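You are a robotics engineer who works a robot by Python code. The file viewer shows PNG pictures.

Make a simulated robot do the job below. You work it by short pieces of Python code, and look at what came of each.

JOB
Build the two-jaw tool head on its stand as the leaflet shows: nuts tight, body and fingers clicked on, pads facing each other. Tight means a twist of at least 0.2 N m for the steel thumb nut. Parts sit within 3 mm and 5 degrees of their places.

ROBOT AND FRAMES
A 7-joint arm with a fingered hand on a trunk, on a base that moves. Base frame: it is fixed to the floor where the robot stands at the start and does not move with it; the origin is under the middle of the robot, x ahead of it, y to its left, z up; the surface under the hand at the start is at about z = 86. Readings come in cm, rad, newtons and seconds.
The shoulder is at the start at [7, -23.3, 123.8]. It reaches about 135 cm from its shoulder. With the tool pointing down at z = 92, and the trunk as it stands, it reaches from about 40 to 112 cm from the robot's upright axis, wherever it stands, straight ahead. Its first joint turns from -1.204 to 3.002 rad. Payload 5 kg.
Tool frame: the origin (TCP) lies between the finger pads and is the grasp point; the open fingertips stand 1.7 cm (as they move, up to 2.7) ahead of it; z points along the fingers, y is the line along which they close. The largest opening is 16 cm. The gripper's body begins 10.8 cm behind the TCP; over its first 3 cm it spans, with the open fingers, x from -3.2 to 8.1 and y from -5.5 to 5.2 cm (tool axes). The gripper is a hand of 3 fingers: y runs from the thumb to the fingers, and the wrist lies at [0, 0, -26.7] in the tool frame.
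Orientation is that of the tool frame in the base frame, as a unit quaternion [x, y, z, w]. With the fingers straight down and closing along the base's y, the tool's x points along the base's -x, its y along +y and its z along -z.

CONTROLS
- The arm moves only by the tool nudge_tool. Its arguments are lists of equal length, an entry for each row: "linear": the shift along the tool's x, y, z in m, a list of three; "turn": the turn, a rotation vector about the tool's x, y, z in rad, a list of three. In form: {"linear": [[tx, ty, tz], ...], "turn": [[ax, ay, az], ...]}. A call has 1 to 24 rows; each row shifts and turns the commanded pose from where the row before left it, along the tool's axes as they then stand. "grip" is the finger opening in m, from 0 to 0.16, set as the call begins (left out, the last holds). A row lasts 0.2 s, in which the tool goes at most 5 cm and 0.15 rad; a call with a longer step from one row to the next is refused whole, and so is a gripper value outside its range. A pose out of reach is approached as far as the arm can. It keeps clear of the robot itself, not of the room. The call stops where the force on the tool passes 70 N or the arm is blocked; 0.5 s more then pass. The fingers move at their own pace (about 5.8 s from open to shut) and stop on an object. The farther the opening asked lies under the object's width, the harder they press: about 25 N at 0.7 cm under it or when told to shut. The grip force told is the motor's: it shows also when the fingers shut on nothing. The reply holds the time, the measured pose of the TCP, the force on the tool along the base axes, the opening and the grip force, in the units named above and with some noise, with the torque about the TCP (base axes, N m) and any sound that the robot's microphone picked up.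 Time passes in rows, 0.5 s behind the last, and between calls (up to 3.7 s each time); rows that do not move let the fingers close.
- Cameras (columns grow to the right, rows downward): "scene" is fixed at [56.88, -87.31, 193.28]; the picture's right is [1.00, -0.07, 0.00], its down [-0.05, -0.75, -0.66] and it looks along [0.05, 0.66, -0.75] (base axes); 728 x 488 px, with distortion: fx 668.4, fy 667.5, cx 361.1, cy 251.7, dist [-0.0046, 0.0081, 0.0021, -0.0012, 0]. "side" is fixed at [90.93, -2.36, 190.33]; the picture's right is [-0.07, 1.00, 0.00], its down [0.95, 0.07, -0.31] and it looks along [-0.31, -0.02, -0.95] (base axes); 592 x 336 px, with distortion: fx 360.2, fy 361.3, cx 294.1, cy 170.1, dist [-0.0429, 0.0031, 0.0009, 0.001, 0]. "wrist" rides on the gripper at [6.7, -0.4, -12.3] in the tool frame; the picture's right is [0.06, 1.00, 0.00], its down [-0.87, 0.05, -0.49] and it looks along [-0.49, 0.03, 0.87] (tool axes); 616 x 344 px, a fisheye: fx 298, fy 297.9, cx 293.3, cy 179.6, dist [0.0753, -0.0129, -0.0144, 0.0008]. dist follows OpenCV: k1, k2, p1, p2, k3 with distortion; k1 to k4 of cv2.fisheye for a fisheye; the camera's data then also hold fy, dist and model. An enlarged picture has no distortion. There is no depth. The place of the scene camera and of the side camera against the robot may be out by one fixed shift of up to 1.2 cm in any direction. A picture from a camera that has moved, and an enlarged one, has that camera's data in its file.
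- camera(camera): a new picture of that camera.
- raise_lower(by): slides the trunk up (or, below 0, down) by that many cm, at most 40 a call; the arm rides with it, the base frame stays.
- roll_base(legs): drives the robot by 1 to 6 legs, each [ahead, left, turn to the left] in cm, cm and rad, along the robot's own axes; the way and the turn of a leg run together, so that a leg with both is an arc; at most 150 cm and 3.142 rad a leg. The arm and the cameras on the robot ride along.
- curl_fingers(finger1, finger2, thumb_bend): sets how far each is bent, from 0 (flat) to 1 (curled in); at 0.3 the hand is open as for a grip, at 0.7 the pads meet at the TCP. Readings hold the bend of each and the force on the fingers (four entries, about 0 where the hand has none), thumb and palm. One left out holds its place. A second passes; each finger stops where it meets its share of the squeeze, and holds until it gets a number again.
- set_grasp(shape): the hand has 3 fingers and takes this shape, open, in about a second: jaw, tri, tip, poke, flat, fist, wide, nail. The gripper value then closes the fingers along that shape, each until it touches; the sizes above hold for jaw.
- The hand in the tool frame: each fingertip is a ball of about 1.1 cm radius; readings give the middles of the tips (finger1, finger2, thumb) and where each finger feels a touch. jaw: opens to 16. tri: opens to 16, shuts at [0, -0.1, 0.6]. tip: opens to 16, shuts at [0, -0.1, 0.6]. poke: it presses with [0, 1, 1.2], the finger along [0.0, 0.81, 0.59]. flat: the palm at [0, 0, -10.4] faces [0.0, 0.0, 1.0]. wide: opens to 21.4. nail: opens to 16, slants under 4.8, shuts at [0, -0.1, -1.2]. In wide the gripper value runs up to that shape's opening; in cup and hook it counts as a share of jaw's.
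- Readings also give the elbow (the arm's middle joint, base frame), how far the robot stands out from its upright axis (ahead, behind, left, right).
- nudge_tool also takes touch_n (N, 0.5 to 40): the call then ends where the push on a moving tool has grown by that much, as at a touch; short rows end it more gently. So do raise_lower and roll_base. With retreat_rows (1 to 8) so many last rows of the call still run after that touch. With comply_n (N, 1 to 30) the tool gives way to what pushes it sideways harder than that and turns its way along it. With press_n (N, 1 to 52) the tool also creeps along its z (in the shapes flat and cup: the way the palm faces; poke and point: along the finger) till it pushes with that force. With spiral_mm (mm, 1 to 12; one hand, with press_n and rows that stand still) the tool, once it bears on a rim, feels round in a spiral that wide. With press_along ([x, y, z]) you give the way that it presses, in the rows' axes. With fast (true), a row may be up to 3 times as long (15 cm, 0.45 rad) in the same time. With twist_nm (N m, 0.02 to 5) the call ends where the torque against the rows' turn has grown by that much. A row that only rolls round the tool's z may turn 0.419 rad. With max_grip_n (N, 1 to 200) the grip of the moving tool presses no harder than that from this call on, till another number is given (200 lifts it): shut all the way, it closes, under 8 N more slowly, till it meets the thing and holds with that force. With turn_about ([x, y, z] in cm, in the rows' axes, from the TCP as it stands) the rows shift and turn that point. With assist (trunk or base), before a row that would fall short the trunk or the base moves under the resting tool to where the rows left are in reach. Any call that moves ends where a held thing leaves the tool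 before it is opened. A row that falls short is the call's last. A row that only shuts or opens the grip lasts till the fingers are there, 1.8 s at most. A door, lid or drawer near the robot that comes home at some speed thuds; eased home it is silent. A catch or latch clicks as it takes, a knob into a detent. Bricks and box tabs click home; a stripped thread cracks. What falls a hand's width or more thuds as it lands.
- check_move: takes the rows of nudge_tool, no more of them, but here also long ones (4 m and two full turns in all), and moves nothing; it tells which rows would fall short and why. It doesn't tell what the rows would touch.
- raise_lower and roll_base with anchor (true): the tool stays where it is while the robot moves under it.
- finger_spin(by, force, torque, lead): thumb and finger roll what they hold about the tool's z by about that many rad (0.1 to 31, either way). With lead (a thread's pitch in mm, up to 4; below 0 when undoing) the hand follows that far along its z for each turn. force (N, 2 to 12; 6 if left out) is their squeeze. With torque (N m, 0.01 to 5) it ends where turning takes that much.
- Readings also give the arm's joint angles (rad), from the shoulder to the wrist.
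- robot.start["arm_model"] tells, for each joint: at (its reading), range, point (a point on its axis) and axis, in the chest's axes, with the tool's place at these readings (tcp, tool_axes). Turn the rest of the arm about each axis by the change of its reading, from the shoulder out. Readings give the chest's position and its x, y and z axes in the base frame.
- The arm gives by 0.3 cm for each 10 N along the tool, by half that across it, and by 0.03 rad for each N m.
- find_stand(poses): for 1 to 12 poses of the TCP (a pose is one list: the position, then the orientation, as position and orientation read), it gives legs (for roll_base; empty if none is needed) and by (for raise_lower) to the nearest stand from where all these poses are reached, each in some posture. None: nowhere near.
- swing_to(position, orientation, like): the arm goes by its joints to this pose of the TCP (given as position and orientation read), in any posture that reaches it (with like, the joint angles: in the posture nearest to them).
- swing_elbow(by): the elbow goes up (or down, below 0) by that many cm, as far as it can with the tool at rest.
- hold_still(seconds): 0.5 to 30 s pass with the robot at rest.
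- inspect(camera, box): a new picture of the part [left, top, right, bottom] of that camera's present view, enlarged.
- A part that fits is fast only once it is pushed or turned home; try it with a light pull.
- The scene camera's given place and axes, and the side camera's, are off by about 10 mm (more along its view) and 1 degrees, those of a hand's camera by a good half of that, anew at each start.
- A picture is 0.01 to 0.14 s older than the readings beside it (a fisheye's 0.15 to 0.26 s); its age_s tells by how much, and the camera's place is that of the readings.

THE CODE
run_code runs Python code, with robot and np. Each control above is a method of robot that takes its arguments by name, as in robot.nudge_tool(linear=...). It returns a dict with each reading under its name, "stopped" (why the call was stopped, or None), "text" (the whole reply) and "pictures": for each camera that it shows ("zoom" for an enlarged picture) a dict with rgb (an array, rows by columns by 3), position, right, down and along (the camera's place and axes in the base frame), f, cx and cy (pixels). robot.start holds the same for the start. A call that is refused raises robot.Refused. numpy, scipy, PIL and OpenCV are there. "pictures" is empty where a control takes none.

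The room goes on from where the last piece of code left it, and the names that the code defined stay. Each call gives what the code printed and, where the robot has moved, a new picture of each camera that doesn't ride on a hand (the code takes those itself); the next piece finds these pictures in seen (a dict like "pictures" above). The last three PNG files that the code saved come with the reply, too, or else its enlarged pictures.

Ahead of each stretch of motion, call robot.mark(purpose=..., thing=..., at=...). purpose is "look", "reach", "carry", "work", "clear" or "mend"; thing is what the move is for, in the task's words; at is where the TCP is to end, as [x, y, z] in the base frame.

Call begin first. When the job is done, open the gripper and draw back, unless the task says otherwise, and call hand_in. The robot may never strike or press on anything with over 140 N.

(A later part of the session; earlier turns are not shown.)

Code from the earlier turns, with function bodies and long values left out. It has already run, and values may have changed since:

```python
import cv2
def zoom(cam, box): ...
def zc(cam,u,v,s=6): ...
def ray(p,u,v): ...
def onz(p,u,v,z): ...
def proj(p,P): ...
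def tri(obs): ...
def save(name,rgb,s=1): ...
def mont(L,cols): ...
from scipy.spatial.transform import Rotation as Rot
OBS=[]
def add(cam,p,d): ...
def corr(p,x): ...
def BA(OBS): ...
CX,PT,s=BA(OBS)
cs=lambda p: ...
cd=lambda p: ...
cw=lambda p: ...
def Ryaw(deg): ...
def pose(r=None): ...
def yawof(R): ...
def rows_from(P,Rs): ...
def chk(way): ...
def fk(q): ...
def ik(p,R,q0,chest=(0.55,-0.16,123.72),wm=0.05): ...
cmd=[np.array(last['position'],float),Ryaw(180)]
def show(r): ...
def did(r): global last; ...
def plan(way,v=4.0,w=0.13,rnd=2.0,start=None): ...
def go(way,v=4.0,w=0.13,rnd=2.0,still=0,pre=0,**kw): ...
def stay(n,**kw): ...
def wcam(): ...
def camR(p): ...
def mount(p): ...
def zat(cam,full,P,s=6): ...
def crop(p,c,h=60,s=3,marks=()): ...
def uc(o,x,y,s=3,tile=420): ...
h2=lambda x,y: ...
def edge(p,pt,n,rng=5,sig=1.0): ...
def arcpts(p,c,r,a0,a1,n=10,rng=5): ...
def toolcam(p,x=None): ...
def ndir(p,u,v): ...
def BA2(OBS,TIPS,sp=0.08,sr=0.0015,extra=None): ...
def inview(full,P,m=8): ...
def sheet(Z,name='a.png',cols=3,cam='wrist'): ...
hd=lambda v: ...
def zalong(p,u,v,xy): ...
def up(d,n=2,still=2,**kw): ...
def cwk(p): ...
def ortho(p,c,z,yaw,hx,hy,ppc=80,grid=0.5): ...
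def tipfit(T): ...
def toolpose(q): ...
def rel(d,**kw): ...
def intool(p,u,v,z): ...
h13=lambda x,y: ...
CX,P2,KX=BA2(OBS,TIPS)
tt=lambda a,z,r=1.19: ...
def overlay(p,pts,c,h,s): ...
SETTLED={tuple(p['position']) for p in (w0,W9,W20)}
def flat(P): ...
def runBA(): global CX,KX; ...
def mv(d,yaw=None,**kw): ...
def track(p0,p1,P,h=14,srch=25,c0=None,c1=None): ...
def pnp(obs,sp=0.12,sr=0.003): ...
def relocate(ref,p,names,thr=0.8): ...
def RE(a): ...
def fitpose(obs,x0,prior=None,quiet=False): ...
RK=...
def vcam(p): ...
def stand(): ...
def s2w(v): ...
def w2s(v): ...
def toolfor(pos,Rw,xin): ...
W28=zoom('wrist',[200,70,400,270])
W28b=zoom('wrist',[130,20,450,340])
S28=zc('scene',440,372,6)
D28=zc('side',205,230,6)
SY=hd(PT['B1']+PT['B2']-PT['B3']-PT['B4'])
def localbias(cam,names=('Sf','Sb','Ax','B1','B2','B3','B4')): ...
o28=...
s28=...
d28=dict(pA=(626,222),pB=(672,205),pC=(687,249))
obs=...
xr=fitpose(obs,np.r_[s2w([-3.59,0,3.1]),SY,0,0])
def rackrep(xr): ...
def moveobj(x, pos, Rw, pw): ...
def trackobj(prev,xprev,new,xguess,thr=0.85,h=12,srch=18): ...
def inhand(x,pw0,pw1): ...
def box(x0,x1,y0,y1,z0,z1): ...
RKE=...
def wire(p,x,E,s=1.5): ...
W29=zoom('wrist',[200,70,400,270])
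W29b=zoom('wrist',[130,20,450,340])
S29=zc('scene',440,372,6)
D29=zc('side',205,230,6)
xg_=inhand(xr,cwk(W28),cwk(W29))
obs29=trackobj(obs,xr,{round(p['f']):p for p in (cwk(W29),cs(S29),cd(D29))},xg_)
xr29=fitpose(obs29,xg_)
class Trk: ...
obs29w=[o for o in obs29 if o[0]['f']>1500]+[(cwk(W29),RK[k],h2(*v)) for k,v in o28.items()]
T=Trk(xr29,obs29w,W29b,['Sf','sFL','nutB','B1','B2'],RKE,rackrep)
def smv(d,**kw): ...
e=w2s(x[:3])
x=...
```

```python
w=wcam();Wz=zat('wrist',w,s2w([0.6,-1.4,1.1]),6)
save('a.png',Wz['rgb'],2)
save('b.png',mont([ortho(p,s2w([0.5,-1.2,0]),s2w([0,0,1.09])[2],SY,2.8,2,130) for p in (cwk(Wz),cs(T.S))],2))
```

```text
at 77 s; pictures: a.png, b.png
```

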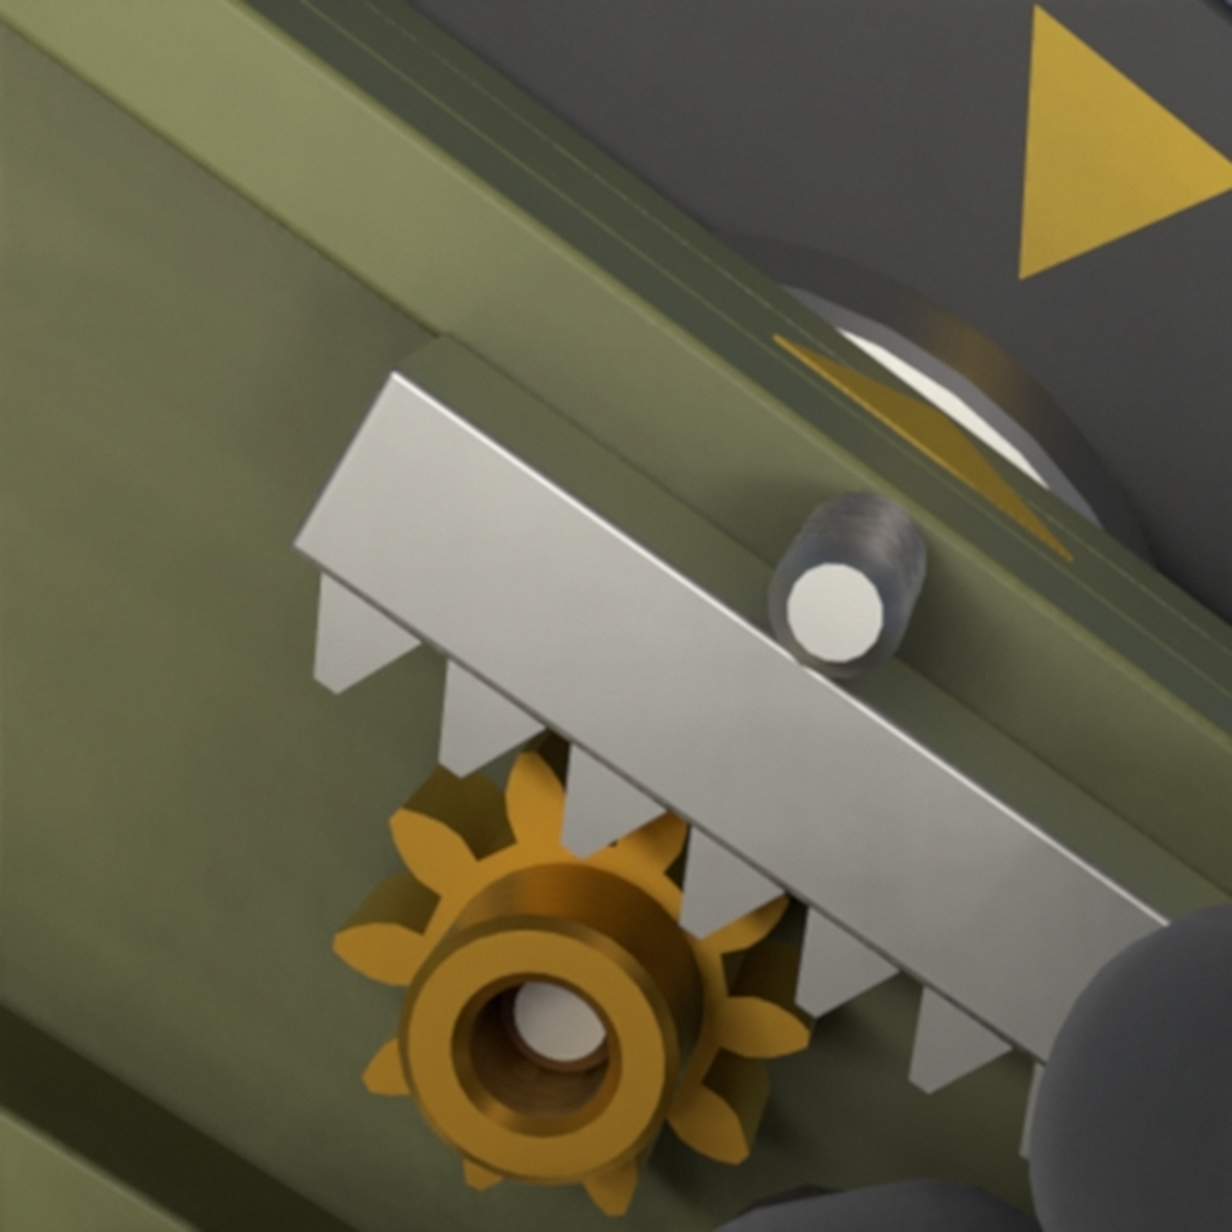

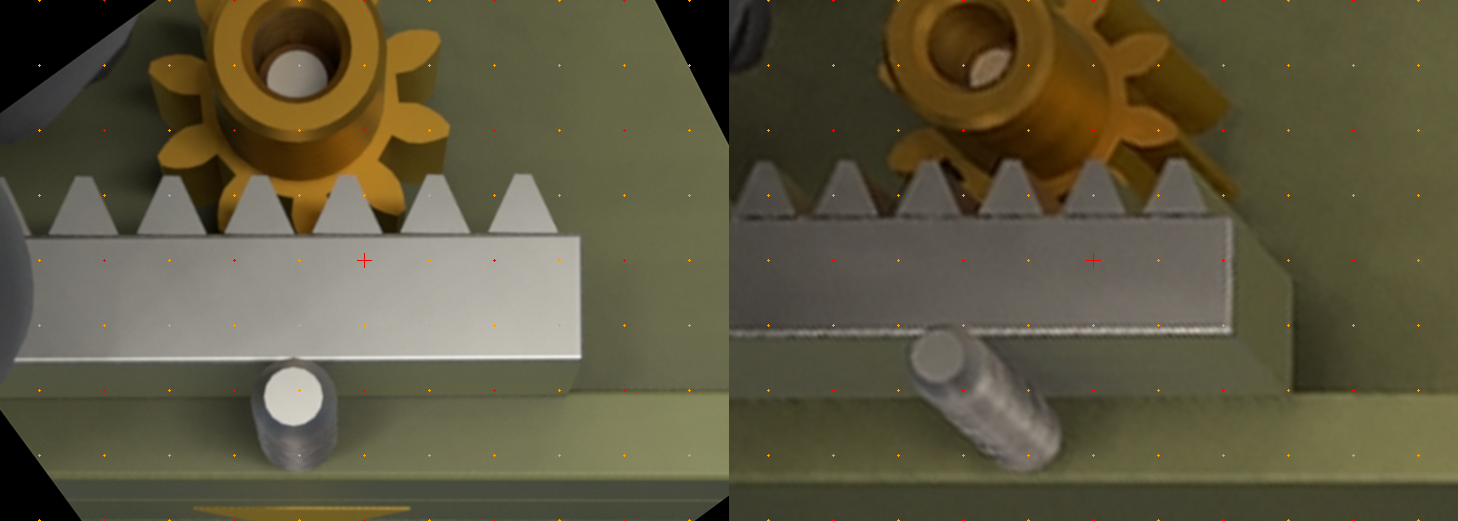

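```python
robot.mark(purpose='carry',thing='rack',at=[76.05,-24.8,94.9])
r=go([moveobj(T.x,s2w([-3.61,0.045,1.17]),RE([SY+0.05,0,-0.4]),cwk(T.W))],v=0.1,w=0.02,still=1)
x=T.look()
w=wcam();Wz=zat('wrist',w,s2w([0.6,-1.4,1.1]),6)
save('b.png',mont([ortho(p,s2w([0.5,-1.2,0]),s2w([0,0,1.09])[2],SY,2.8,2,130) for p in (cwk(Wz),cs(T.S))],2))
```

```text
t 78.3 pos [76.14, -24.83, 95.96] yaw 238.32 z [-0.033 -0.032] F [-0.7, 1.3, -0.4] T [-0.01, 0.0, 0.02] gap 0.04 gf 9.9 STOP: None
    {'finger forces': [0.1, 8.6, 0.0, 0.0, 8.6, 0.0], 'fingertips': [[1.45, 0.41, 0.37], [-1.51, 1.17, 0.66], [0.02, -1.32, 0.48]], 'touch': [None, [-1.08, 0.54, 0.69], [-0.51, -0.52, 0.46]], 'joint angles': [2.1, 0.623, -2.185, 1.822, -1.237, 0.349, 0.098], "joints allow a turn about the tool's z of": [2.967, -3.142]}
Sf 0.99; sFL 0.99; nutB 0.97; B1 1.0; B2 0.99; pnp [-0.018 -0.099  0.014  0.     0.002 -0.001] [0.5 0.1 0.5 0.5 0.3]
tool [ 76.092 -25.042  95.973] yaw 238.31 [-0.036 -0.034 -0.999] read [76.14, -24.83, 95.96] cmd [ 76.029 -24.863  96.052]
if rigid:
origin [-3.562 -0.029  1.156] dyaw 0.21 pitch -0.19 roll -0.65
   back0 [-4.455 -2.217  1.178]
   back1 [ 2.135 -2.193  1.199]
   gap [ 0.135 -1.016  1.179]
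   inner [-3.565  0.661  1.148]
res [ 5.5  2.5  2.5  2.7  0.5  2.3  1.6  1.8 14.   3.3  0.9  1.4  3.1  1.7]
fit:
origin [-3.545  0.036  1.223] dyaw -0.61 pitch -0.29 roll 0.76
   back0 [-4.468 -2.139  1.19 ]
   back1 [ 2.121 -2.209  1.223]
   gap [ 0.138 -1.003  1.229]
   inner [-3.538  0.726  1.233]
at 78 s; pictures: scene, side, a.png, b.png
```

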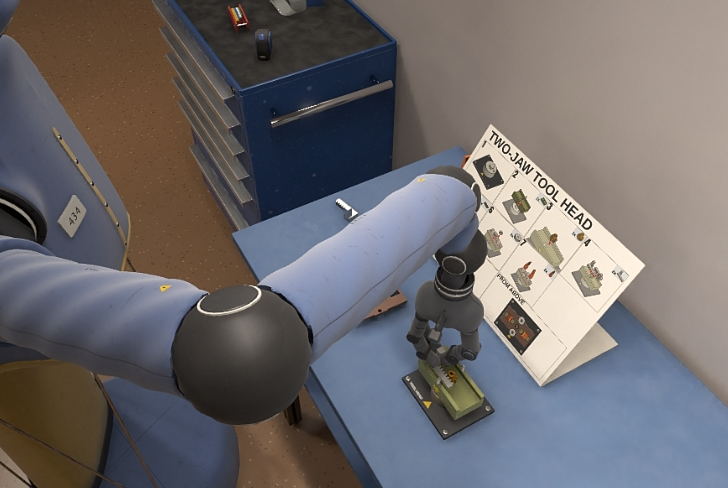

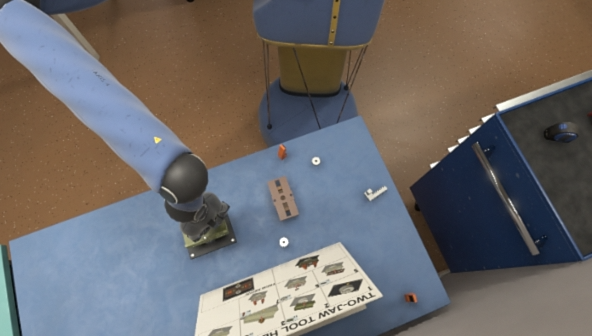

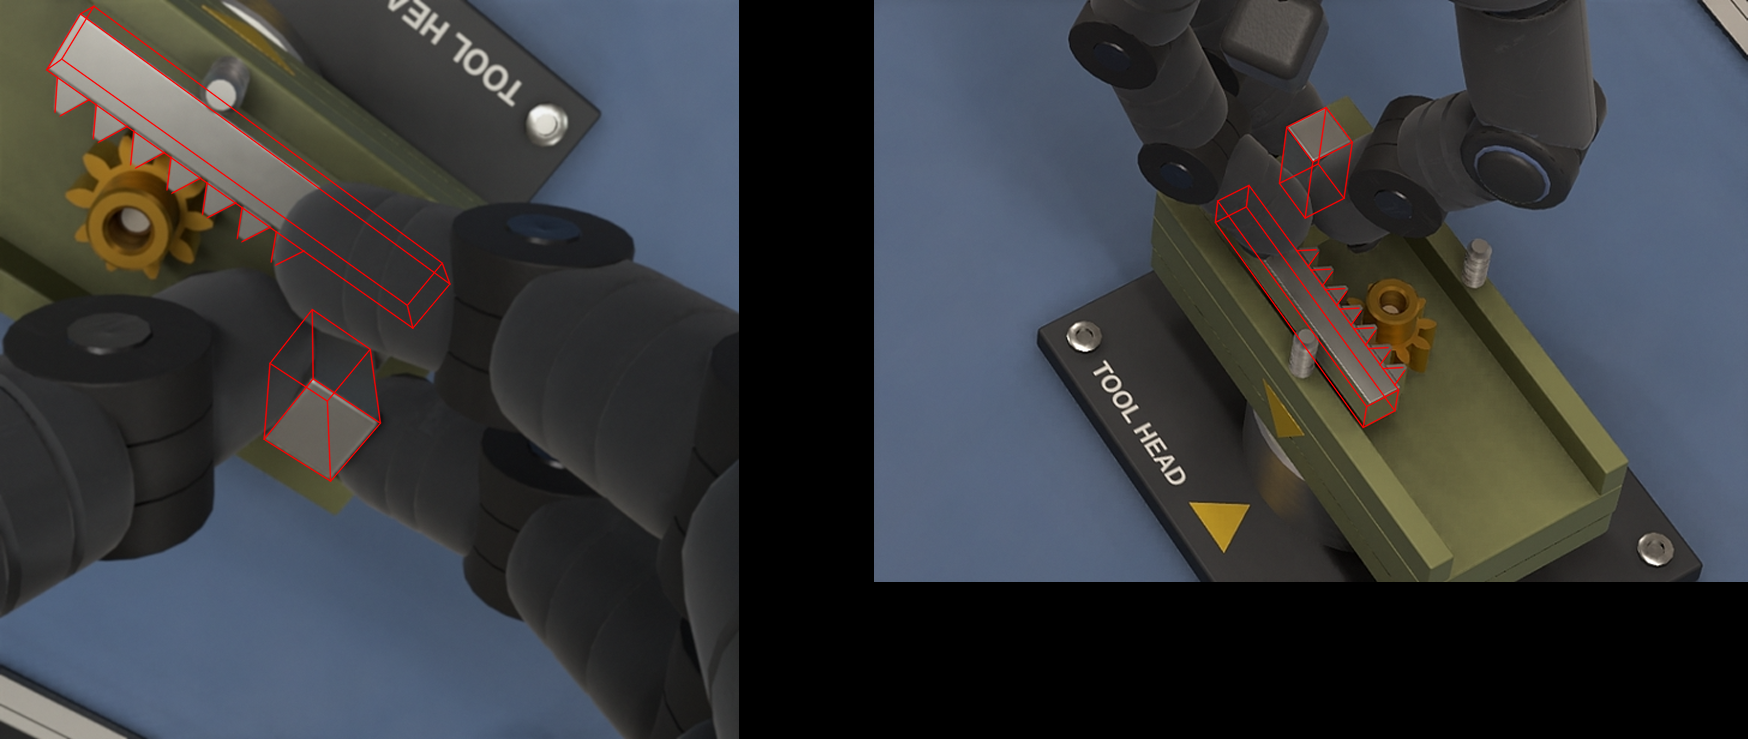

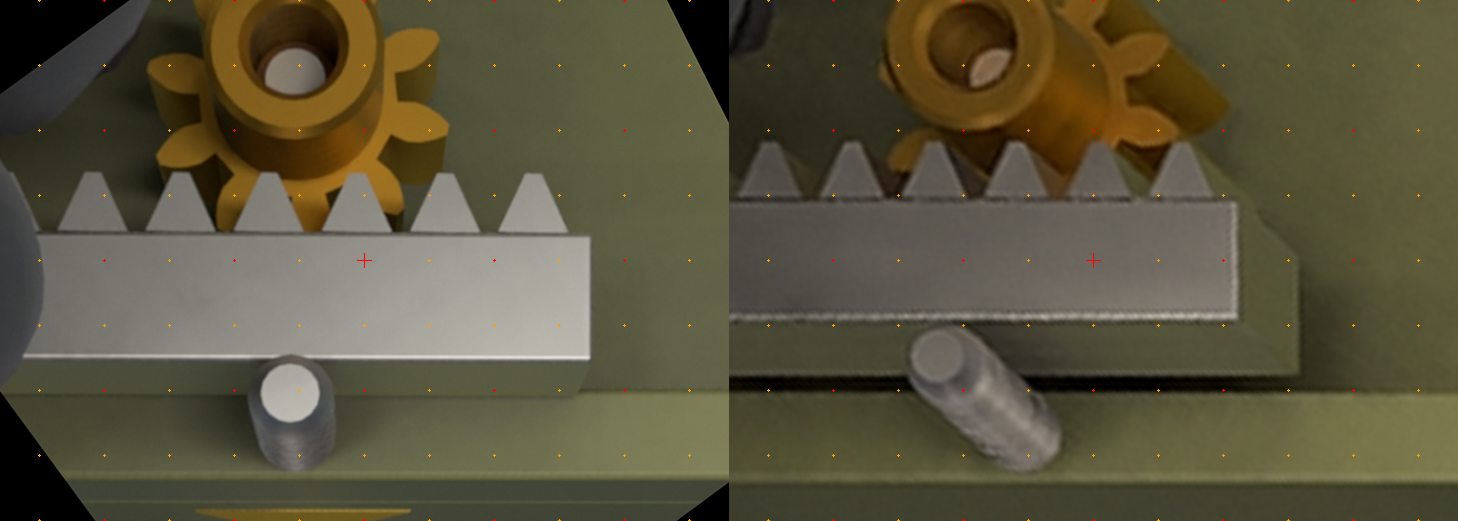

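```python
r=did(robot.hold_still(seconds=0.5))
x=T.look(False)
w=wcam();Wz=zat('wrist',w,s2w([0.6,-1.4,1.1]),6)
save('b.png',mont([ortho(p,s2w([0.5,-1.2,0]),s2w([0,0,1.09])[2],SY,2.8,2,130) for p in (cwk(Wz),cs(T.S))],2))
```

```text
t 78.8 pos [76.12, -24.84, 95.95] yaw 238.32 z [-0.033 -0.032] F [-0.3, -0.6, -1.3] T [0.0, 0.03, 0.0] gap 0.04 gf 10.3 STOP: None
    {'mean force': [0.16, 0.08, -1.24], 'finger forces': [0.0, 8.5, 0.0, 0.0, 8.7, 0.1], 'fingertips': [[1.45, 0.41, 0.37], [-1.51, 1.17, 0.66], [0.02, -1.32, 0.48]], 'touch': [None, [-1.16, 0.55, 0.73], [-0.51, -0.53, 0.49]], 'joint angles': [2.1, 0.623, -2.185, 1.822, -1.237, 0.347, 0.098]}
Sf 0.86; sFL 1.0; nutB 0.99; B1 0.99; B2 0.99; pnp [ 0.027 -0.006  0.043  0.    -0.001 -0.002] [1.4 0.5 0.2 0.6 0.5]
tool [ 76.118 -24.973  95.982] yaw 238.32 [-0.033 -0.035 -0.999] read [76.12, -24.84, 95.95] cmd [ 76.029 -24.863  96.052]
if rigid:
origin [-3.588  0.095  1.232] dyaw -0.59 pitch -0.44 roll 0.89
   back0 [-4.51  -2.081  1.191]
   back1 [ 2.079 -2.148  1.241]
   gap [ 0.095 -0.943  1.244]
   inner [-3.581  0.785  1.242]
res [1.2 2.1 1.6 1.6 1.  1.1 1.5 0.8 7.8 1.2 1.4 0.8 1.7 0.9]
fit:
origin [-3.6    0.101  1.17 ] dyaw -0.10 pitch -0.36 roll 1.04
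   back0 [-4.503 -2.082  1.125]
   back1 [ 2.087 -2.093  1.166]
   gap [ 0.093 -0.905  1.175]
   inner [-3.599  0.791  1.183]
at 79 s; pictures: scene, side, b.png
```

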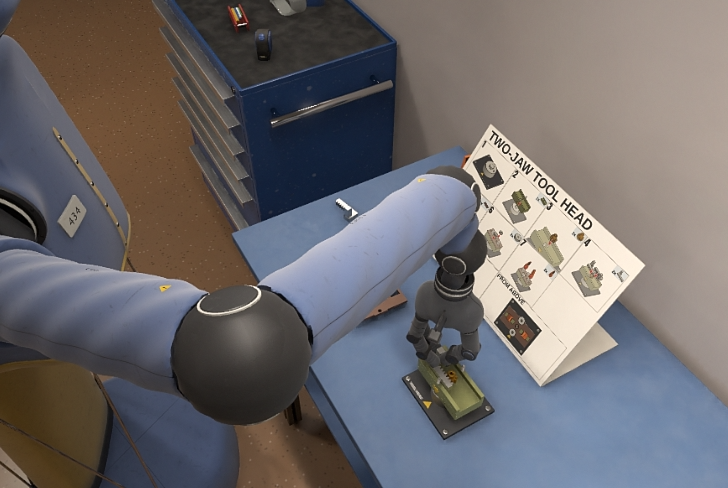

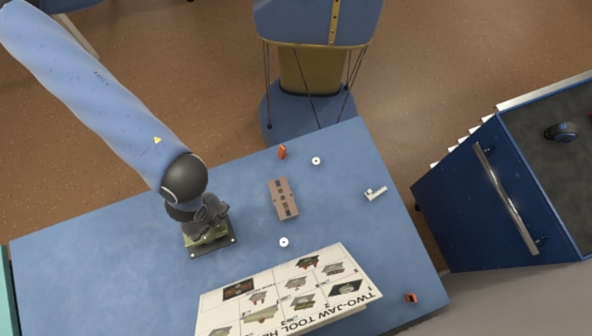

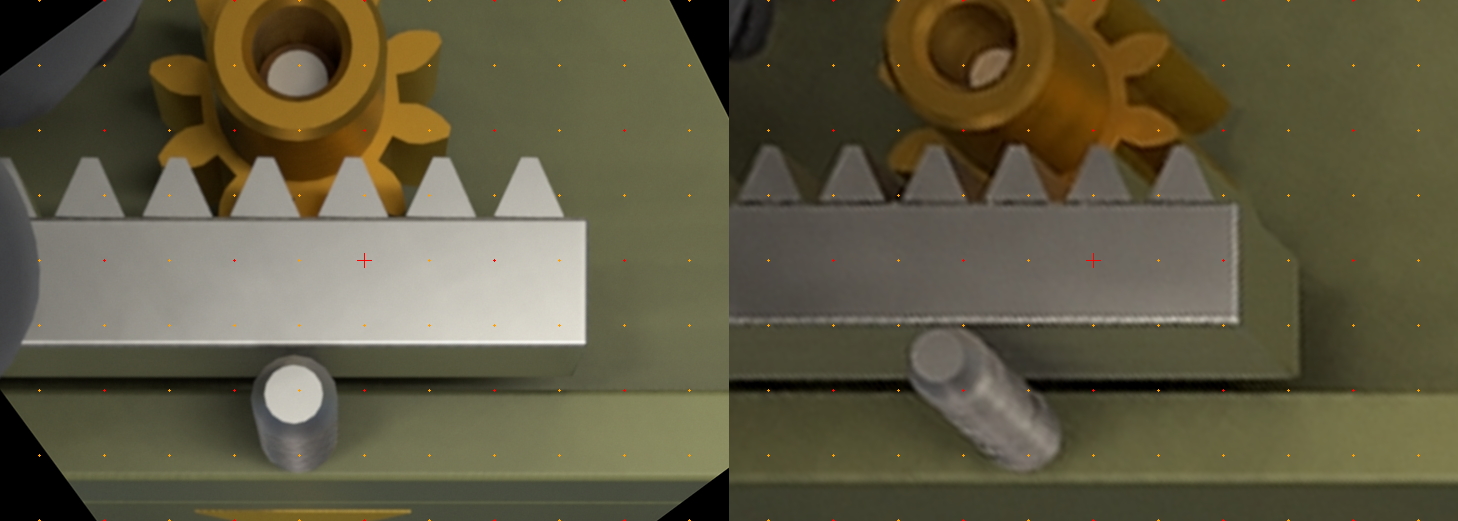

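```python
def srows(steps,still=3,**kw):
    P=[cmd[0].copy()]
    for d in steps: P.append(P[-1]+stand()[1]@np.array(d,float))
    L,Tn=rows_from(P,[cmd[1]]*len(P))
    r=did(robot.nudge_tool(linear=L+[[0,0,0]]*still,turn=Tn+[[0,0,0]]*still,**kw))
    if r['stopped']: cmd[0],cmd[1]=pose(r)
    else: cmd[0]=P[-1]
    return r
r=srows([[0,-0.03,-0.07],[0,-0.04,-0.06],[0,-0.01,-0.08],[0,0,-0.12]]+[[0,0,-0.18]]*5,touch_n=2.5)
x=T.look()
```

```text
t 81.4 pos [75.99, -24.94, 95.03] yaw 238.32 z [-0.033 -0.032] F [0.2, -0.7, -1.0] T [0.01, -0.03, -0.01] gap 0.05 gf 9.9 STOP: stopped in row 11: the force on the tool changed by as much as was asked; the commanded pose now lies on the row's line, as far along as the tool got
    {'mean force': [0.8, -0.64, 1.34], 'finger forces': [0.0, 8.7, 0.1, 0.0, 8.8, 0.1], 'fingertips': [[1.45, 0.41, 0.37], [-1.51, 1.17, 0.66], [0.02, -1.32, 0.48]], 'touch': [None, [-1.07, 0.63, 0.65], [-0.49, -0.51, 0.5]], 'joint angles': [2.084, 0.625, -2.187, 1.822, -1.23, 0.333, 0.098], "joints allow a turn about the tool's z of": [2.967, -3.142], 'stopped in row 11': "the force on the tool changed by as much as was asked; the commanded pose now lies on the row's line, as far along as the tool got"}
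Sf 0.66; sFL 0.99; nutB 0.99; B1 0.94; B2 1.0; pnp [ 0.131 -0.129 -0.022  0.001  0.001 -0.   ] [0.3 0.3 0.4 0.5]
tool [ 76.108 -25.066  94.879] yaw 238.31 [-0.035 -0.035 -0.999] read [75.99, -24.94, 95.03] cmd [ 75.99 -24.94  95.03]
if rigid:
origin [-3.524  0.046  0.067] dyaw -0.12 pitch -0.28 roll 0.91
   back0 [-4.428 -2.137  0.028]
   back1 [ 2.161 -2.151  0.06 ]
   gap [ 0.168 -0.962  0.069]
   inner [-3.523  0.736  0.078]
res [2.2 1.2 0.8 2.1 0.6 1.5 1.1 0.5 1.  0.8 1.1]
fit:
origin [-3.536 -0.015  0.07 ] dyaw -0.06 pitch -0.27 roll -0.32
   back0 [-4.438 -2.199  0.078]
   back1 [ 2.152 -2.206  0.109]
   gap [ 0.157 -1.019  0.093]
   inner [-3.535  0.675  0.066]
at 81 s; pictures: scene, side, a.png, b.png
```

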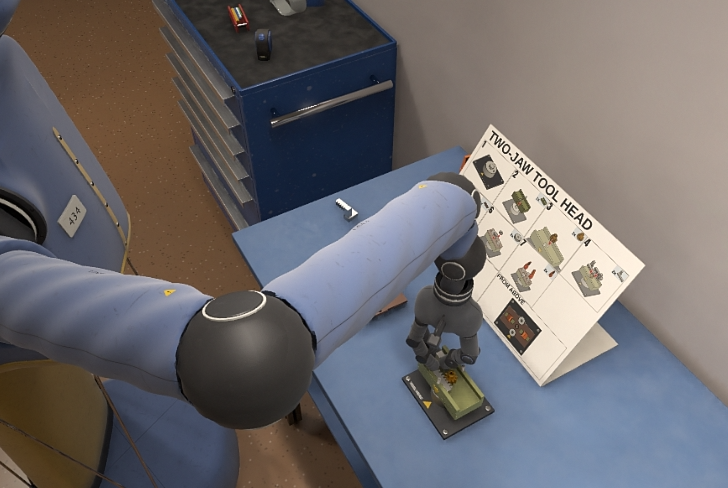

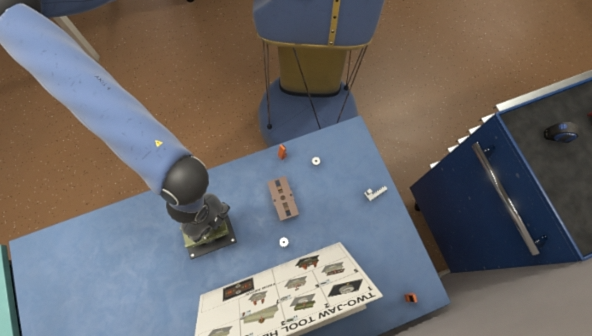

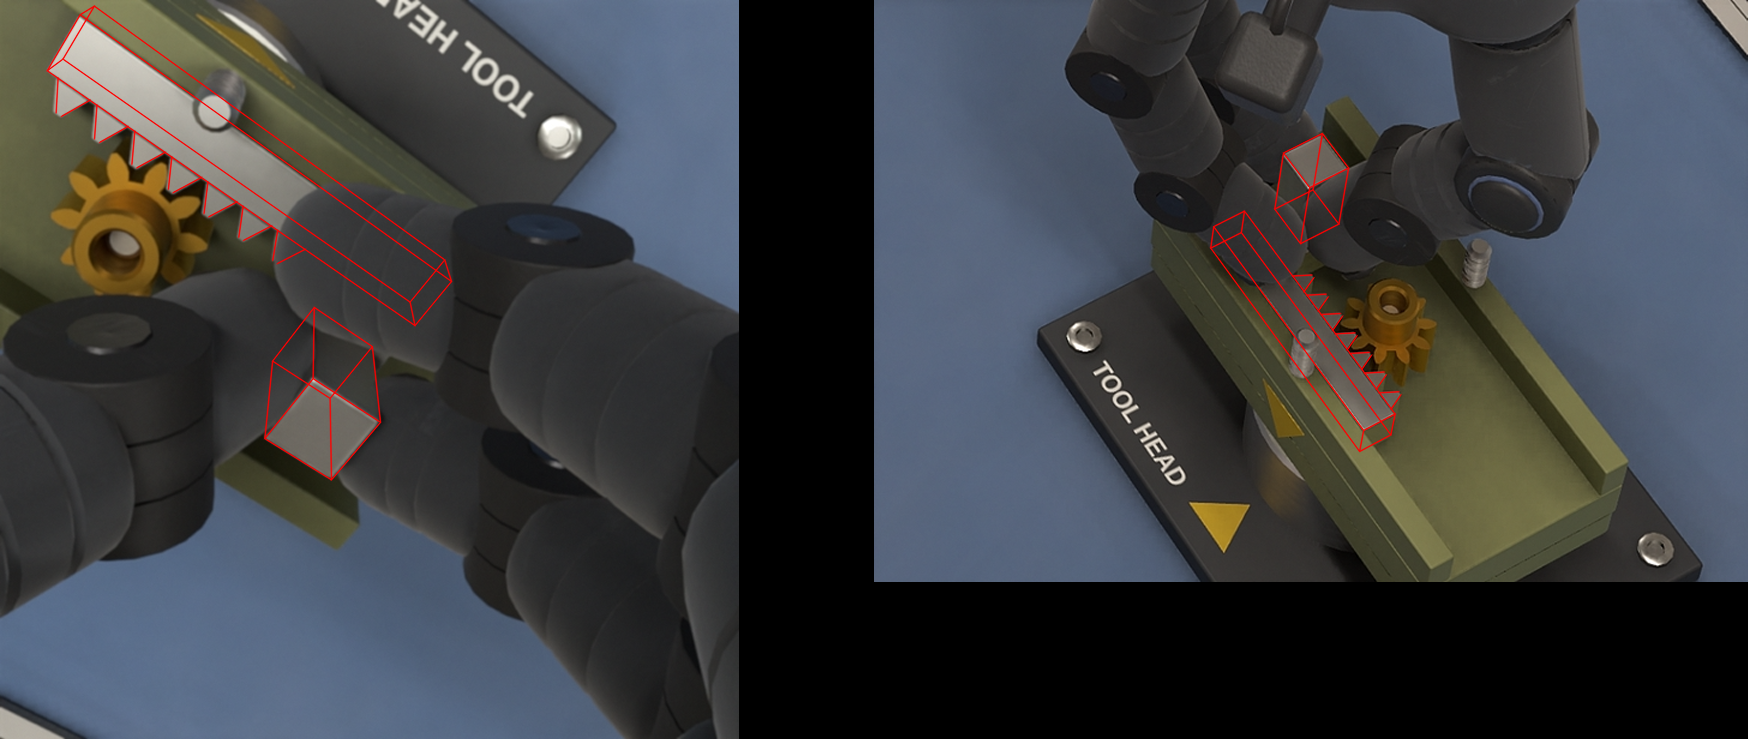

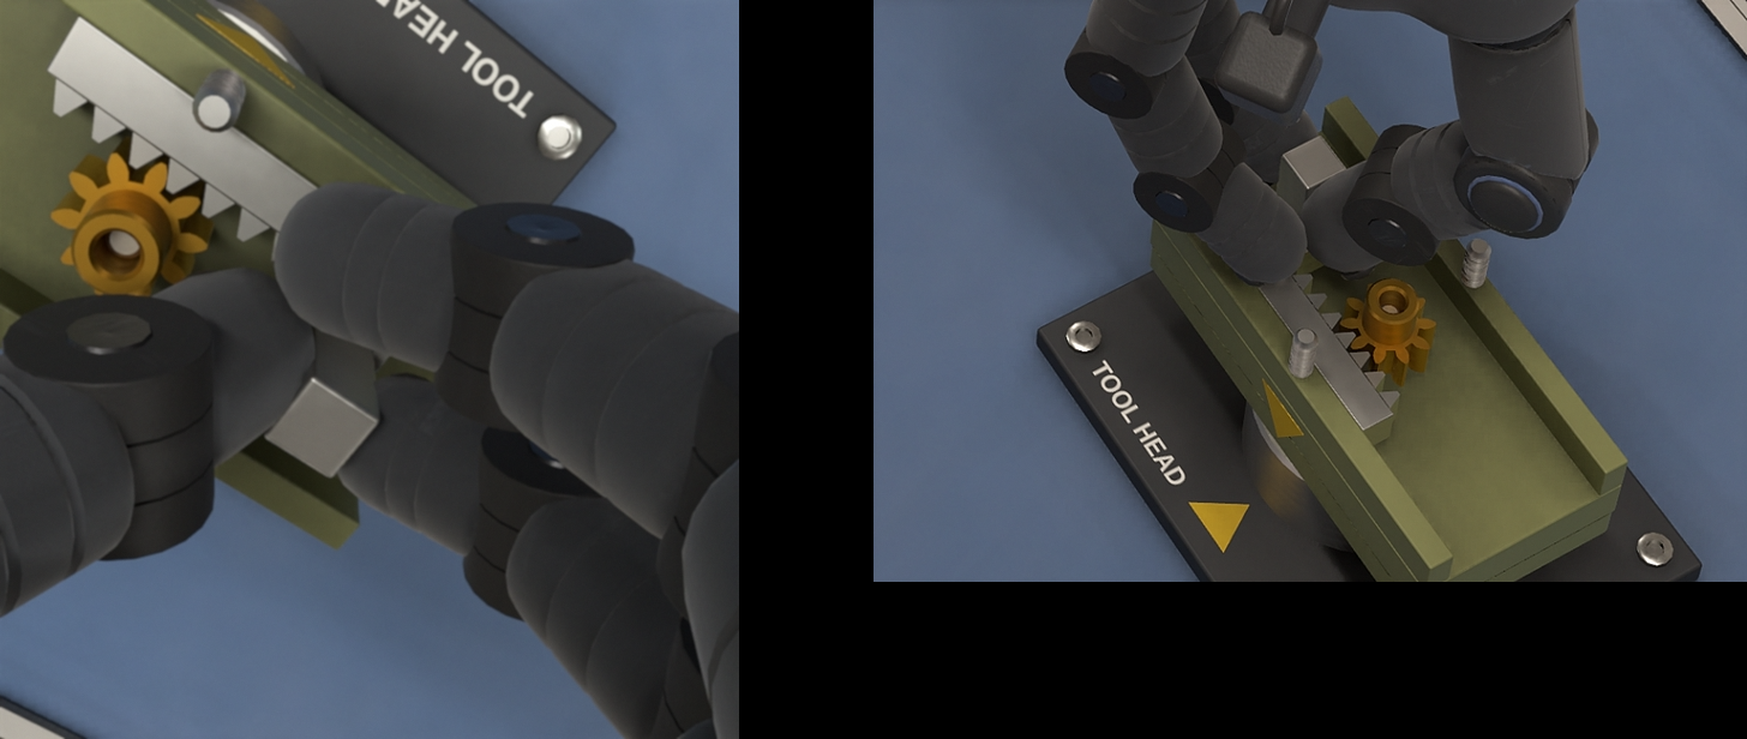

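```python
r=srows([[-0.07,0,0],[-0.07,0,0]],still=0)
robot.mark(purpose='clear',thing='rack',at=[76,-24.8,99])
r=stay(1,grip=0.013)
y2=hd(PT['r2e']-PT['r2c']);yaw2=y2+122.5
p2=PT['r2']-Ryaw(yaw2)@np.array([-0.80,0.08,0]);p2[2]=89.4
c=cmd[0].copy()
if r['finger_gap']>1.0:
    robot.mark(purpose='reach',thing='second rack',at=p2.tolist())
    r=go([(c+[0,0,4.5],None),((p2[0]+1,p2[1]-3,98),yaw2),((p2[0],p2[1],93.5),yaw2)],v=4.2,rnd=1.2,still=3)
    w30=wcam();W30=zoom('wrist',[200,70,400,270]);W30b=zoom('wrist',[130,20,450,340]);S30=zc('scene',448,375,6);D30=zc('side',205,230,6)
    save('a.png',mont([ortho(p,PT['Ax'],s2w([0,0,1.07])[2],SY,6.5,3.2,90) for p in (cs(S30),cd(D30))],1))
    save('b.png',W30['rgb'],2)
    print({n:proj(cw(W30),PT[n])[0]*2+.5 for n in ['r2','r2e','r2c']})
```

```text
t 82.0 pos [76.04, -24.86, 94.94] yaw 238.32 z [-0.033 -0.032] F [0.6, -0.5, -0.1] T [0.0, 0.0, 0.0] gap 0.05 gf 10.0 STOP: None
    {'finger forces': [0.0, 8.4, 0.1, 0.1, 9.3, 0.1], 'fingertips': [[1.45, 0.41, 0.37], [-1.51, 1.17, 0.66], [0.02, -1.32, 0.48]], 'touch': [None, [-1.08, 0.52, 0.67], [-0.56, -0.5, 0.52]], 'joint angles': [2.084, 0.625, -2.187, 1.824, -1.23, 0.333, 0.101], "joints allow a turn about the tool's z of": [2.967, -3.142]}
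t 83.2 pos [76.01, -24.81, 94.89] yaw 238.32 z [-0.033 -0.032] F [-0.7, 1.0, -1.0] T [0.0, 0.01, 0.0] gap 1.17 gf 0.0 STOP: None
    {'mean force': [0.13, -0.03, 0.27], 'finger forces': [0.1, 0.0, 0.1, 0.0, 1.2, 0.1], 'fingertips': [[1.49, 1.61, 0.59], [-1.52, 1.83, 0.71], [-0.02, -1.84, 0.5]], 'touch': [None, None, [0.74, -2.72, 1.07]], 'joint angles': [2.084, 0.625, -2.187, 1.826, -1.23, 0.333, 0.101], "joints allow a turn about the tool's z of": [2.967, -3.142]}
t 86.7 pos [62.59, 18.02, 93.49] yaw 250.62 z [-0.003 -0.002] F [0.6, -0.2, -0.1] T [0.0, 0.03, -0.04] gap 1.28 gf 0.1 STOP: None
    {'mean force': [0.05, 0.31, -0.03], 'finger forces': [0.0, 0.1, 0.0, 0.1, 0.0, 0.0], 'fingertips': [[1.56, 1.69, 0.65], [-1.52, 1.83, 0.71], [-0.02, -1.86, 0.51]], 'joint angles': [1.979, 0.042, -1.918, 1.838, -1.15, 0.309, 0.56], "joints allow a turn about the tool's z of": [2.443, -3.84]}
{'r2': array([549.919, 516.778]), 'r2e': array([804.971, 790.271]), 'r2c': array([388.206, 527.782])}
at 87 s; pictures: scene, side, a.png, b.png
```

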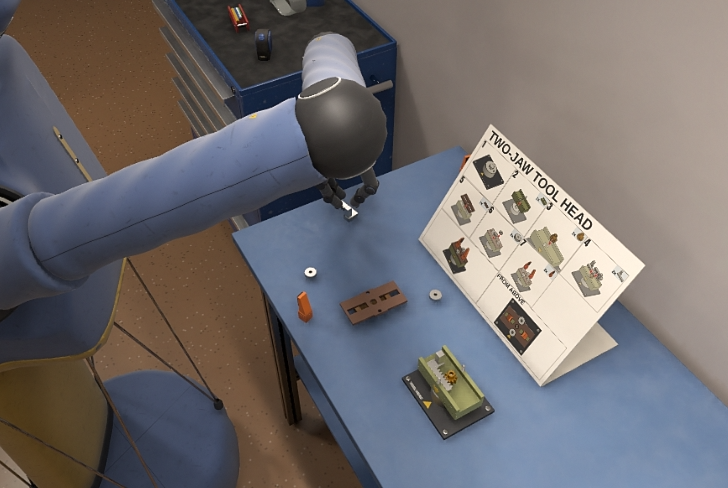

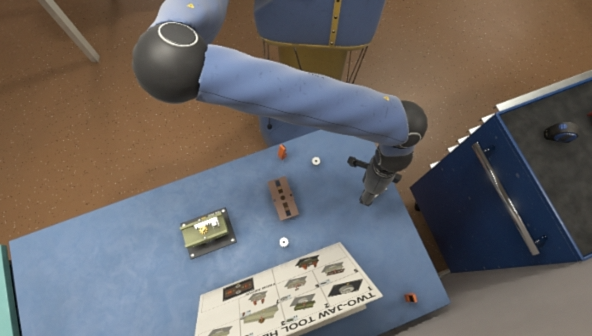

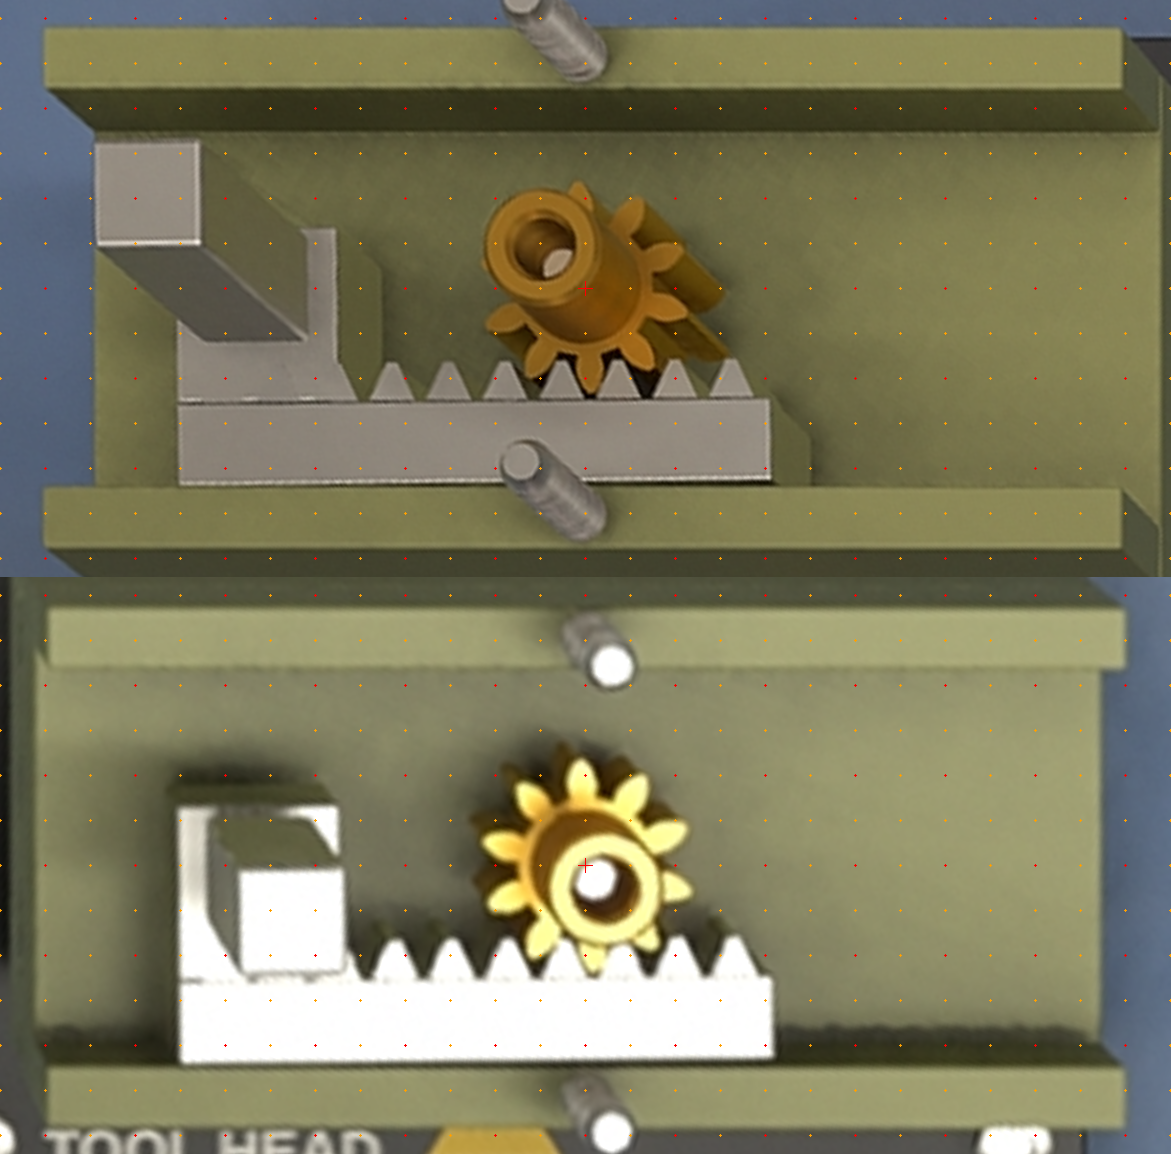

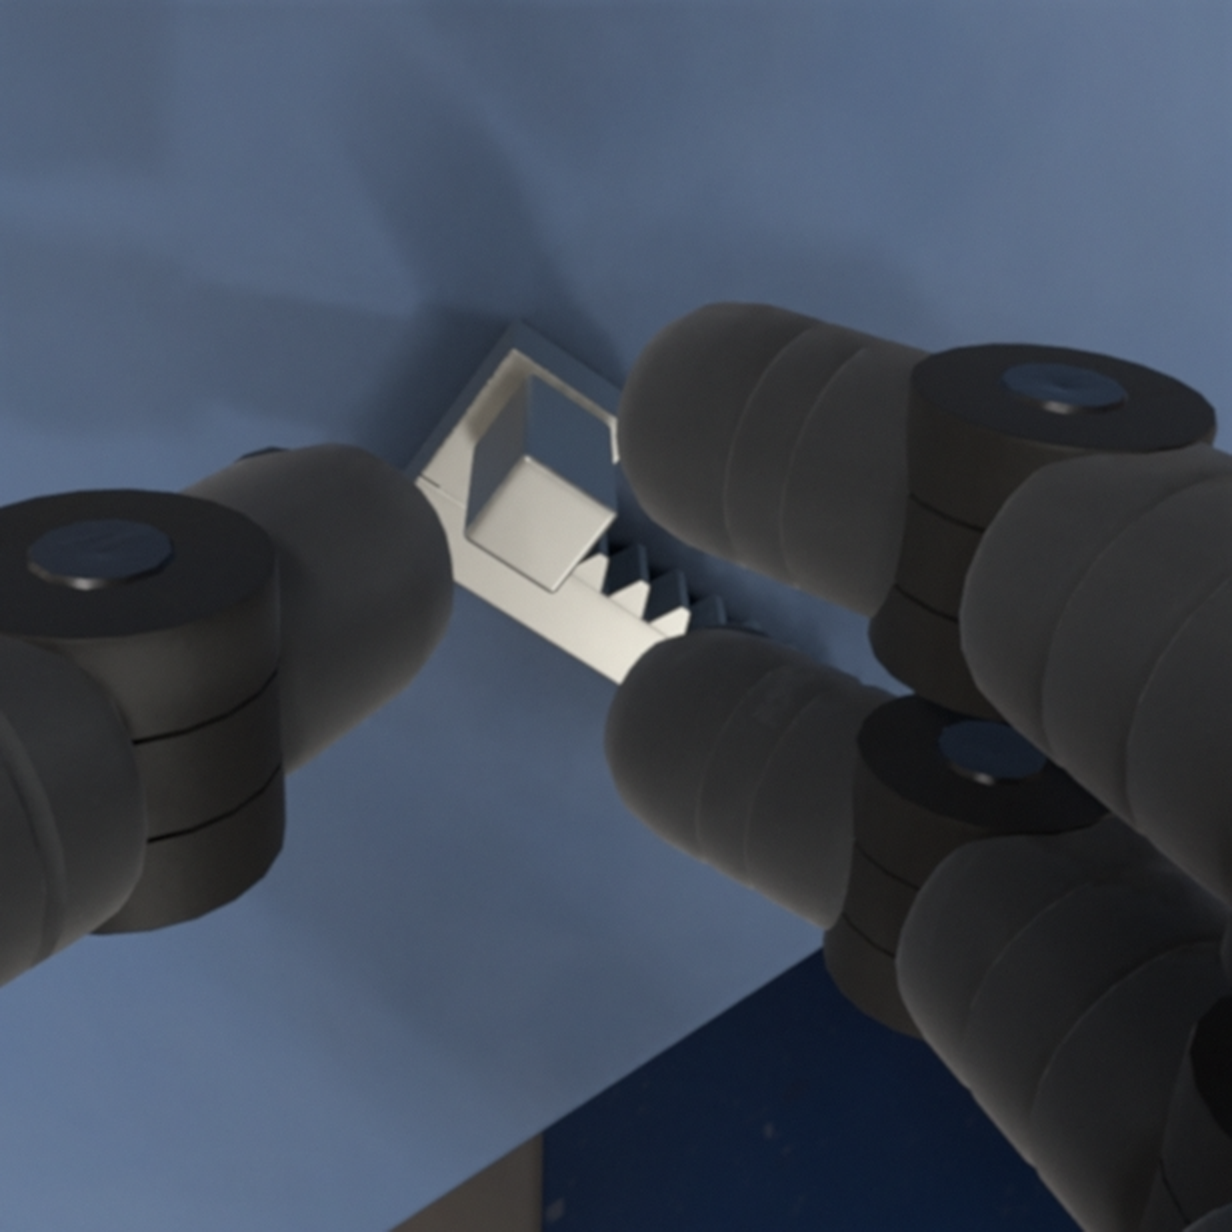

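```python
pnp([(W30,PT['r2'],np.array(h2(541,523.5)))])
t,R=toolpose(cwk(W30));pin_=R.T@(PT['r2']-t);print(pin_)
robot.mark(purpose='reach',thing='second rack',at=p2.tolist())
c=cmd[0].copy();d=cmd[1]@np.array([pin_[0]+0.80,pin_[1]-0.06,pin_[2]+0.3])
r=go([(c+[d[0],d[1],-1.2],None),(c+d,None)],v=1.0,rnd=0.3,grip=0.023)
r=stay(1,grip=0.0,max_grip_n=10)
W31=zoom('wrist',[200,70,400,270])
if r['finger forces'][1]>5:
    robot.mark(purpose='carry',thing='second rack',at=[79.2,-31.6,94.9])
    r=rel([0,0,-2.5],v=0.9,still=2)
W32=zoom('wrist',[200,70,400,270]);S32=zc('scene',346,203,6);D32=zc('side',378,192,6)
save('b.png',mont([W31['rgb'],W32['rgb']],2),1.3);save('a.png',mont([S32['rgb'],D32['rgb']],1),2)
```

```text
pnp [ 0.077 -0.057 -0.003  0.001  0.001  0.   ] [0.1]
[-0.899  0.09   3.731]
t 88.3 pos [62.7, 17.96, 89.32] yaw 250.62 z [-0.    -0.003] F [0.2, 0.3, 0.3] T [0.0, 0.0, 0.01] gap 2.38 gf 0.1 STOP: None
    {'finger forces': [0.0, 0.1, 0.1, 0.0, 0.0, 0.0], 'fingertips': [[1.53, 2.14, 0.61], [-1.52, 2.23, 0.6], [0.03, -2.27, 0.48]], 'joint angles': [1.927, 0.031, -1.948, 1.831, -1.133, 0.253, 0.559], "joints allow a turn about the tool's z of": [2.443, -3.84]}
t 90.3 pos [62.69, 17.95, 89.3] yaw 250.62 z [-0.003 -0.002] F [-1.1, 0.5, 0.1] T [0.0, 0.03, 0.03] gap 0.39 gf 10.0 STOP: None
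    {'mean force': [-0.03, -0.09, 0.03], 'finger forces': [0.0, 5.5, 0.0, 0.0, 6.0, 0.0], 'fingertips': [[1.55, 0.4, 0.43], [-1.51, 1.55, 0.64], [0.0, -1.11, 0.37]], 'touch': [None, [-1.15, 0.74, 0.58], [-0.49, -0.32, 0.43]], 'joint angles': [1.927, 0.031, -1.948, 1.831, -1.133, 0.253, 0.557], "joints allow a turn about the tool's z of": [2.443, -3.84]}
t 91.8 pos [62.59, 17.95, 91.77] yaw 250.62 z [-0.    -0.003] F [1.1, 0.6, -1.0] T [-0.06, 0.03, -0.04] gap 0.35 gf 10.0 STOP: None
    {'mean force': [-0.2, -0.3, -0.8], 'finger forces': [0.0, 5.6, 0.0, 0.0, 5.8, 0.0], 'fingertips': [[1.55, 0.4, 0.43], [-1.51, 1.55, 0.64], [0.06, -1.06, 0.31]], 'touch': [None, [-1.05, 1.01, 0.52], [-0.51, -0.18, 0.47]], 'joint angles': [1.955, 0.04, -1.922, 1.834, -1.152, 0.284, 0.557], "joints allow a turn about the tool's z of": [2.443, -3.84]}
at 92 s; pictures: scene, side, b.png, a.png
```

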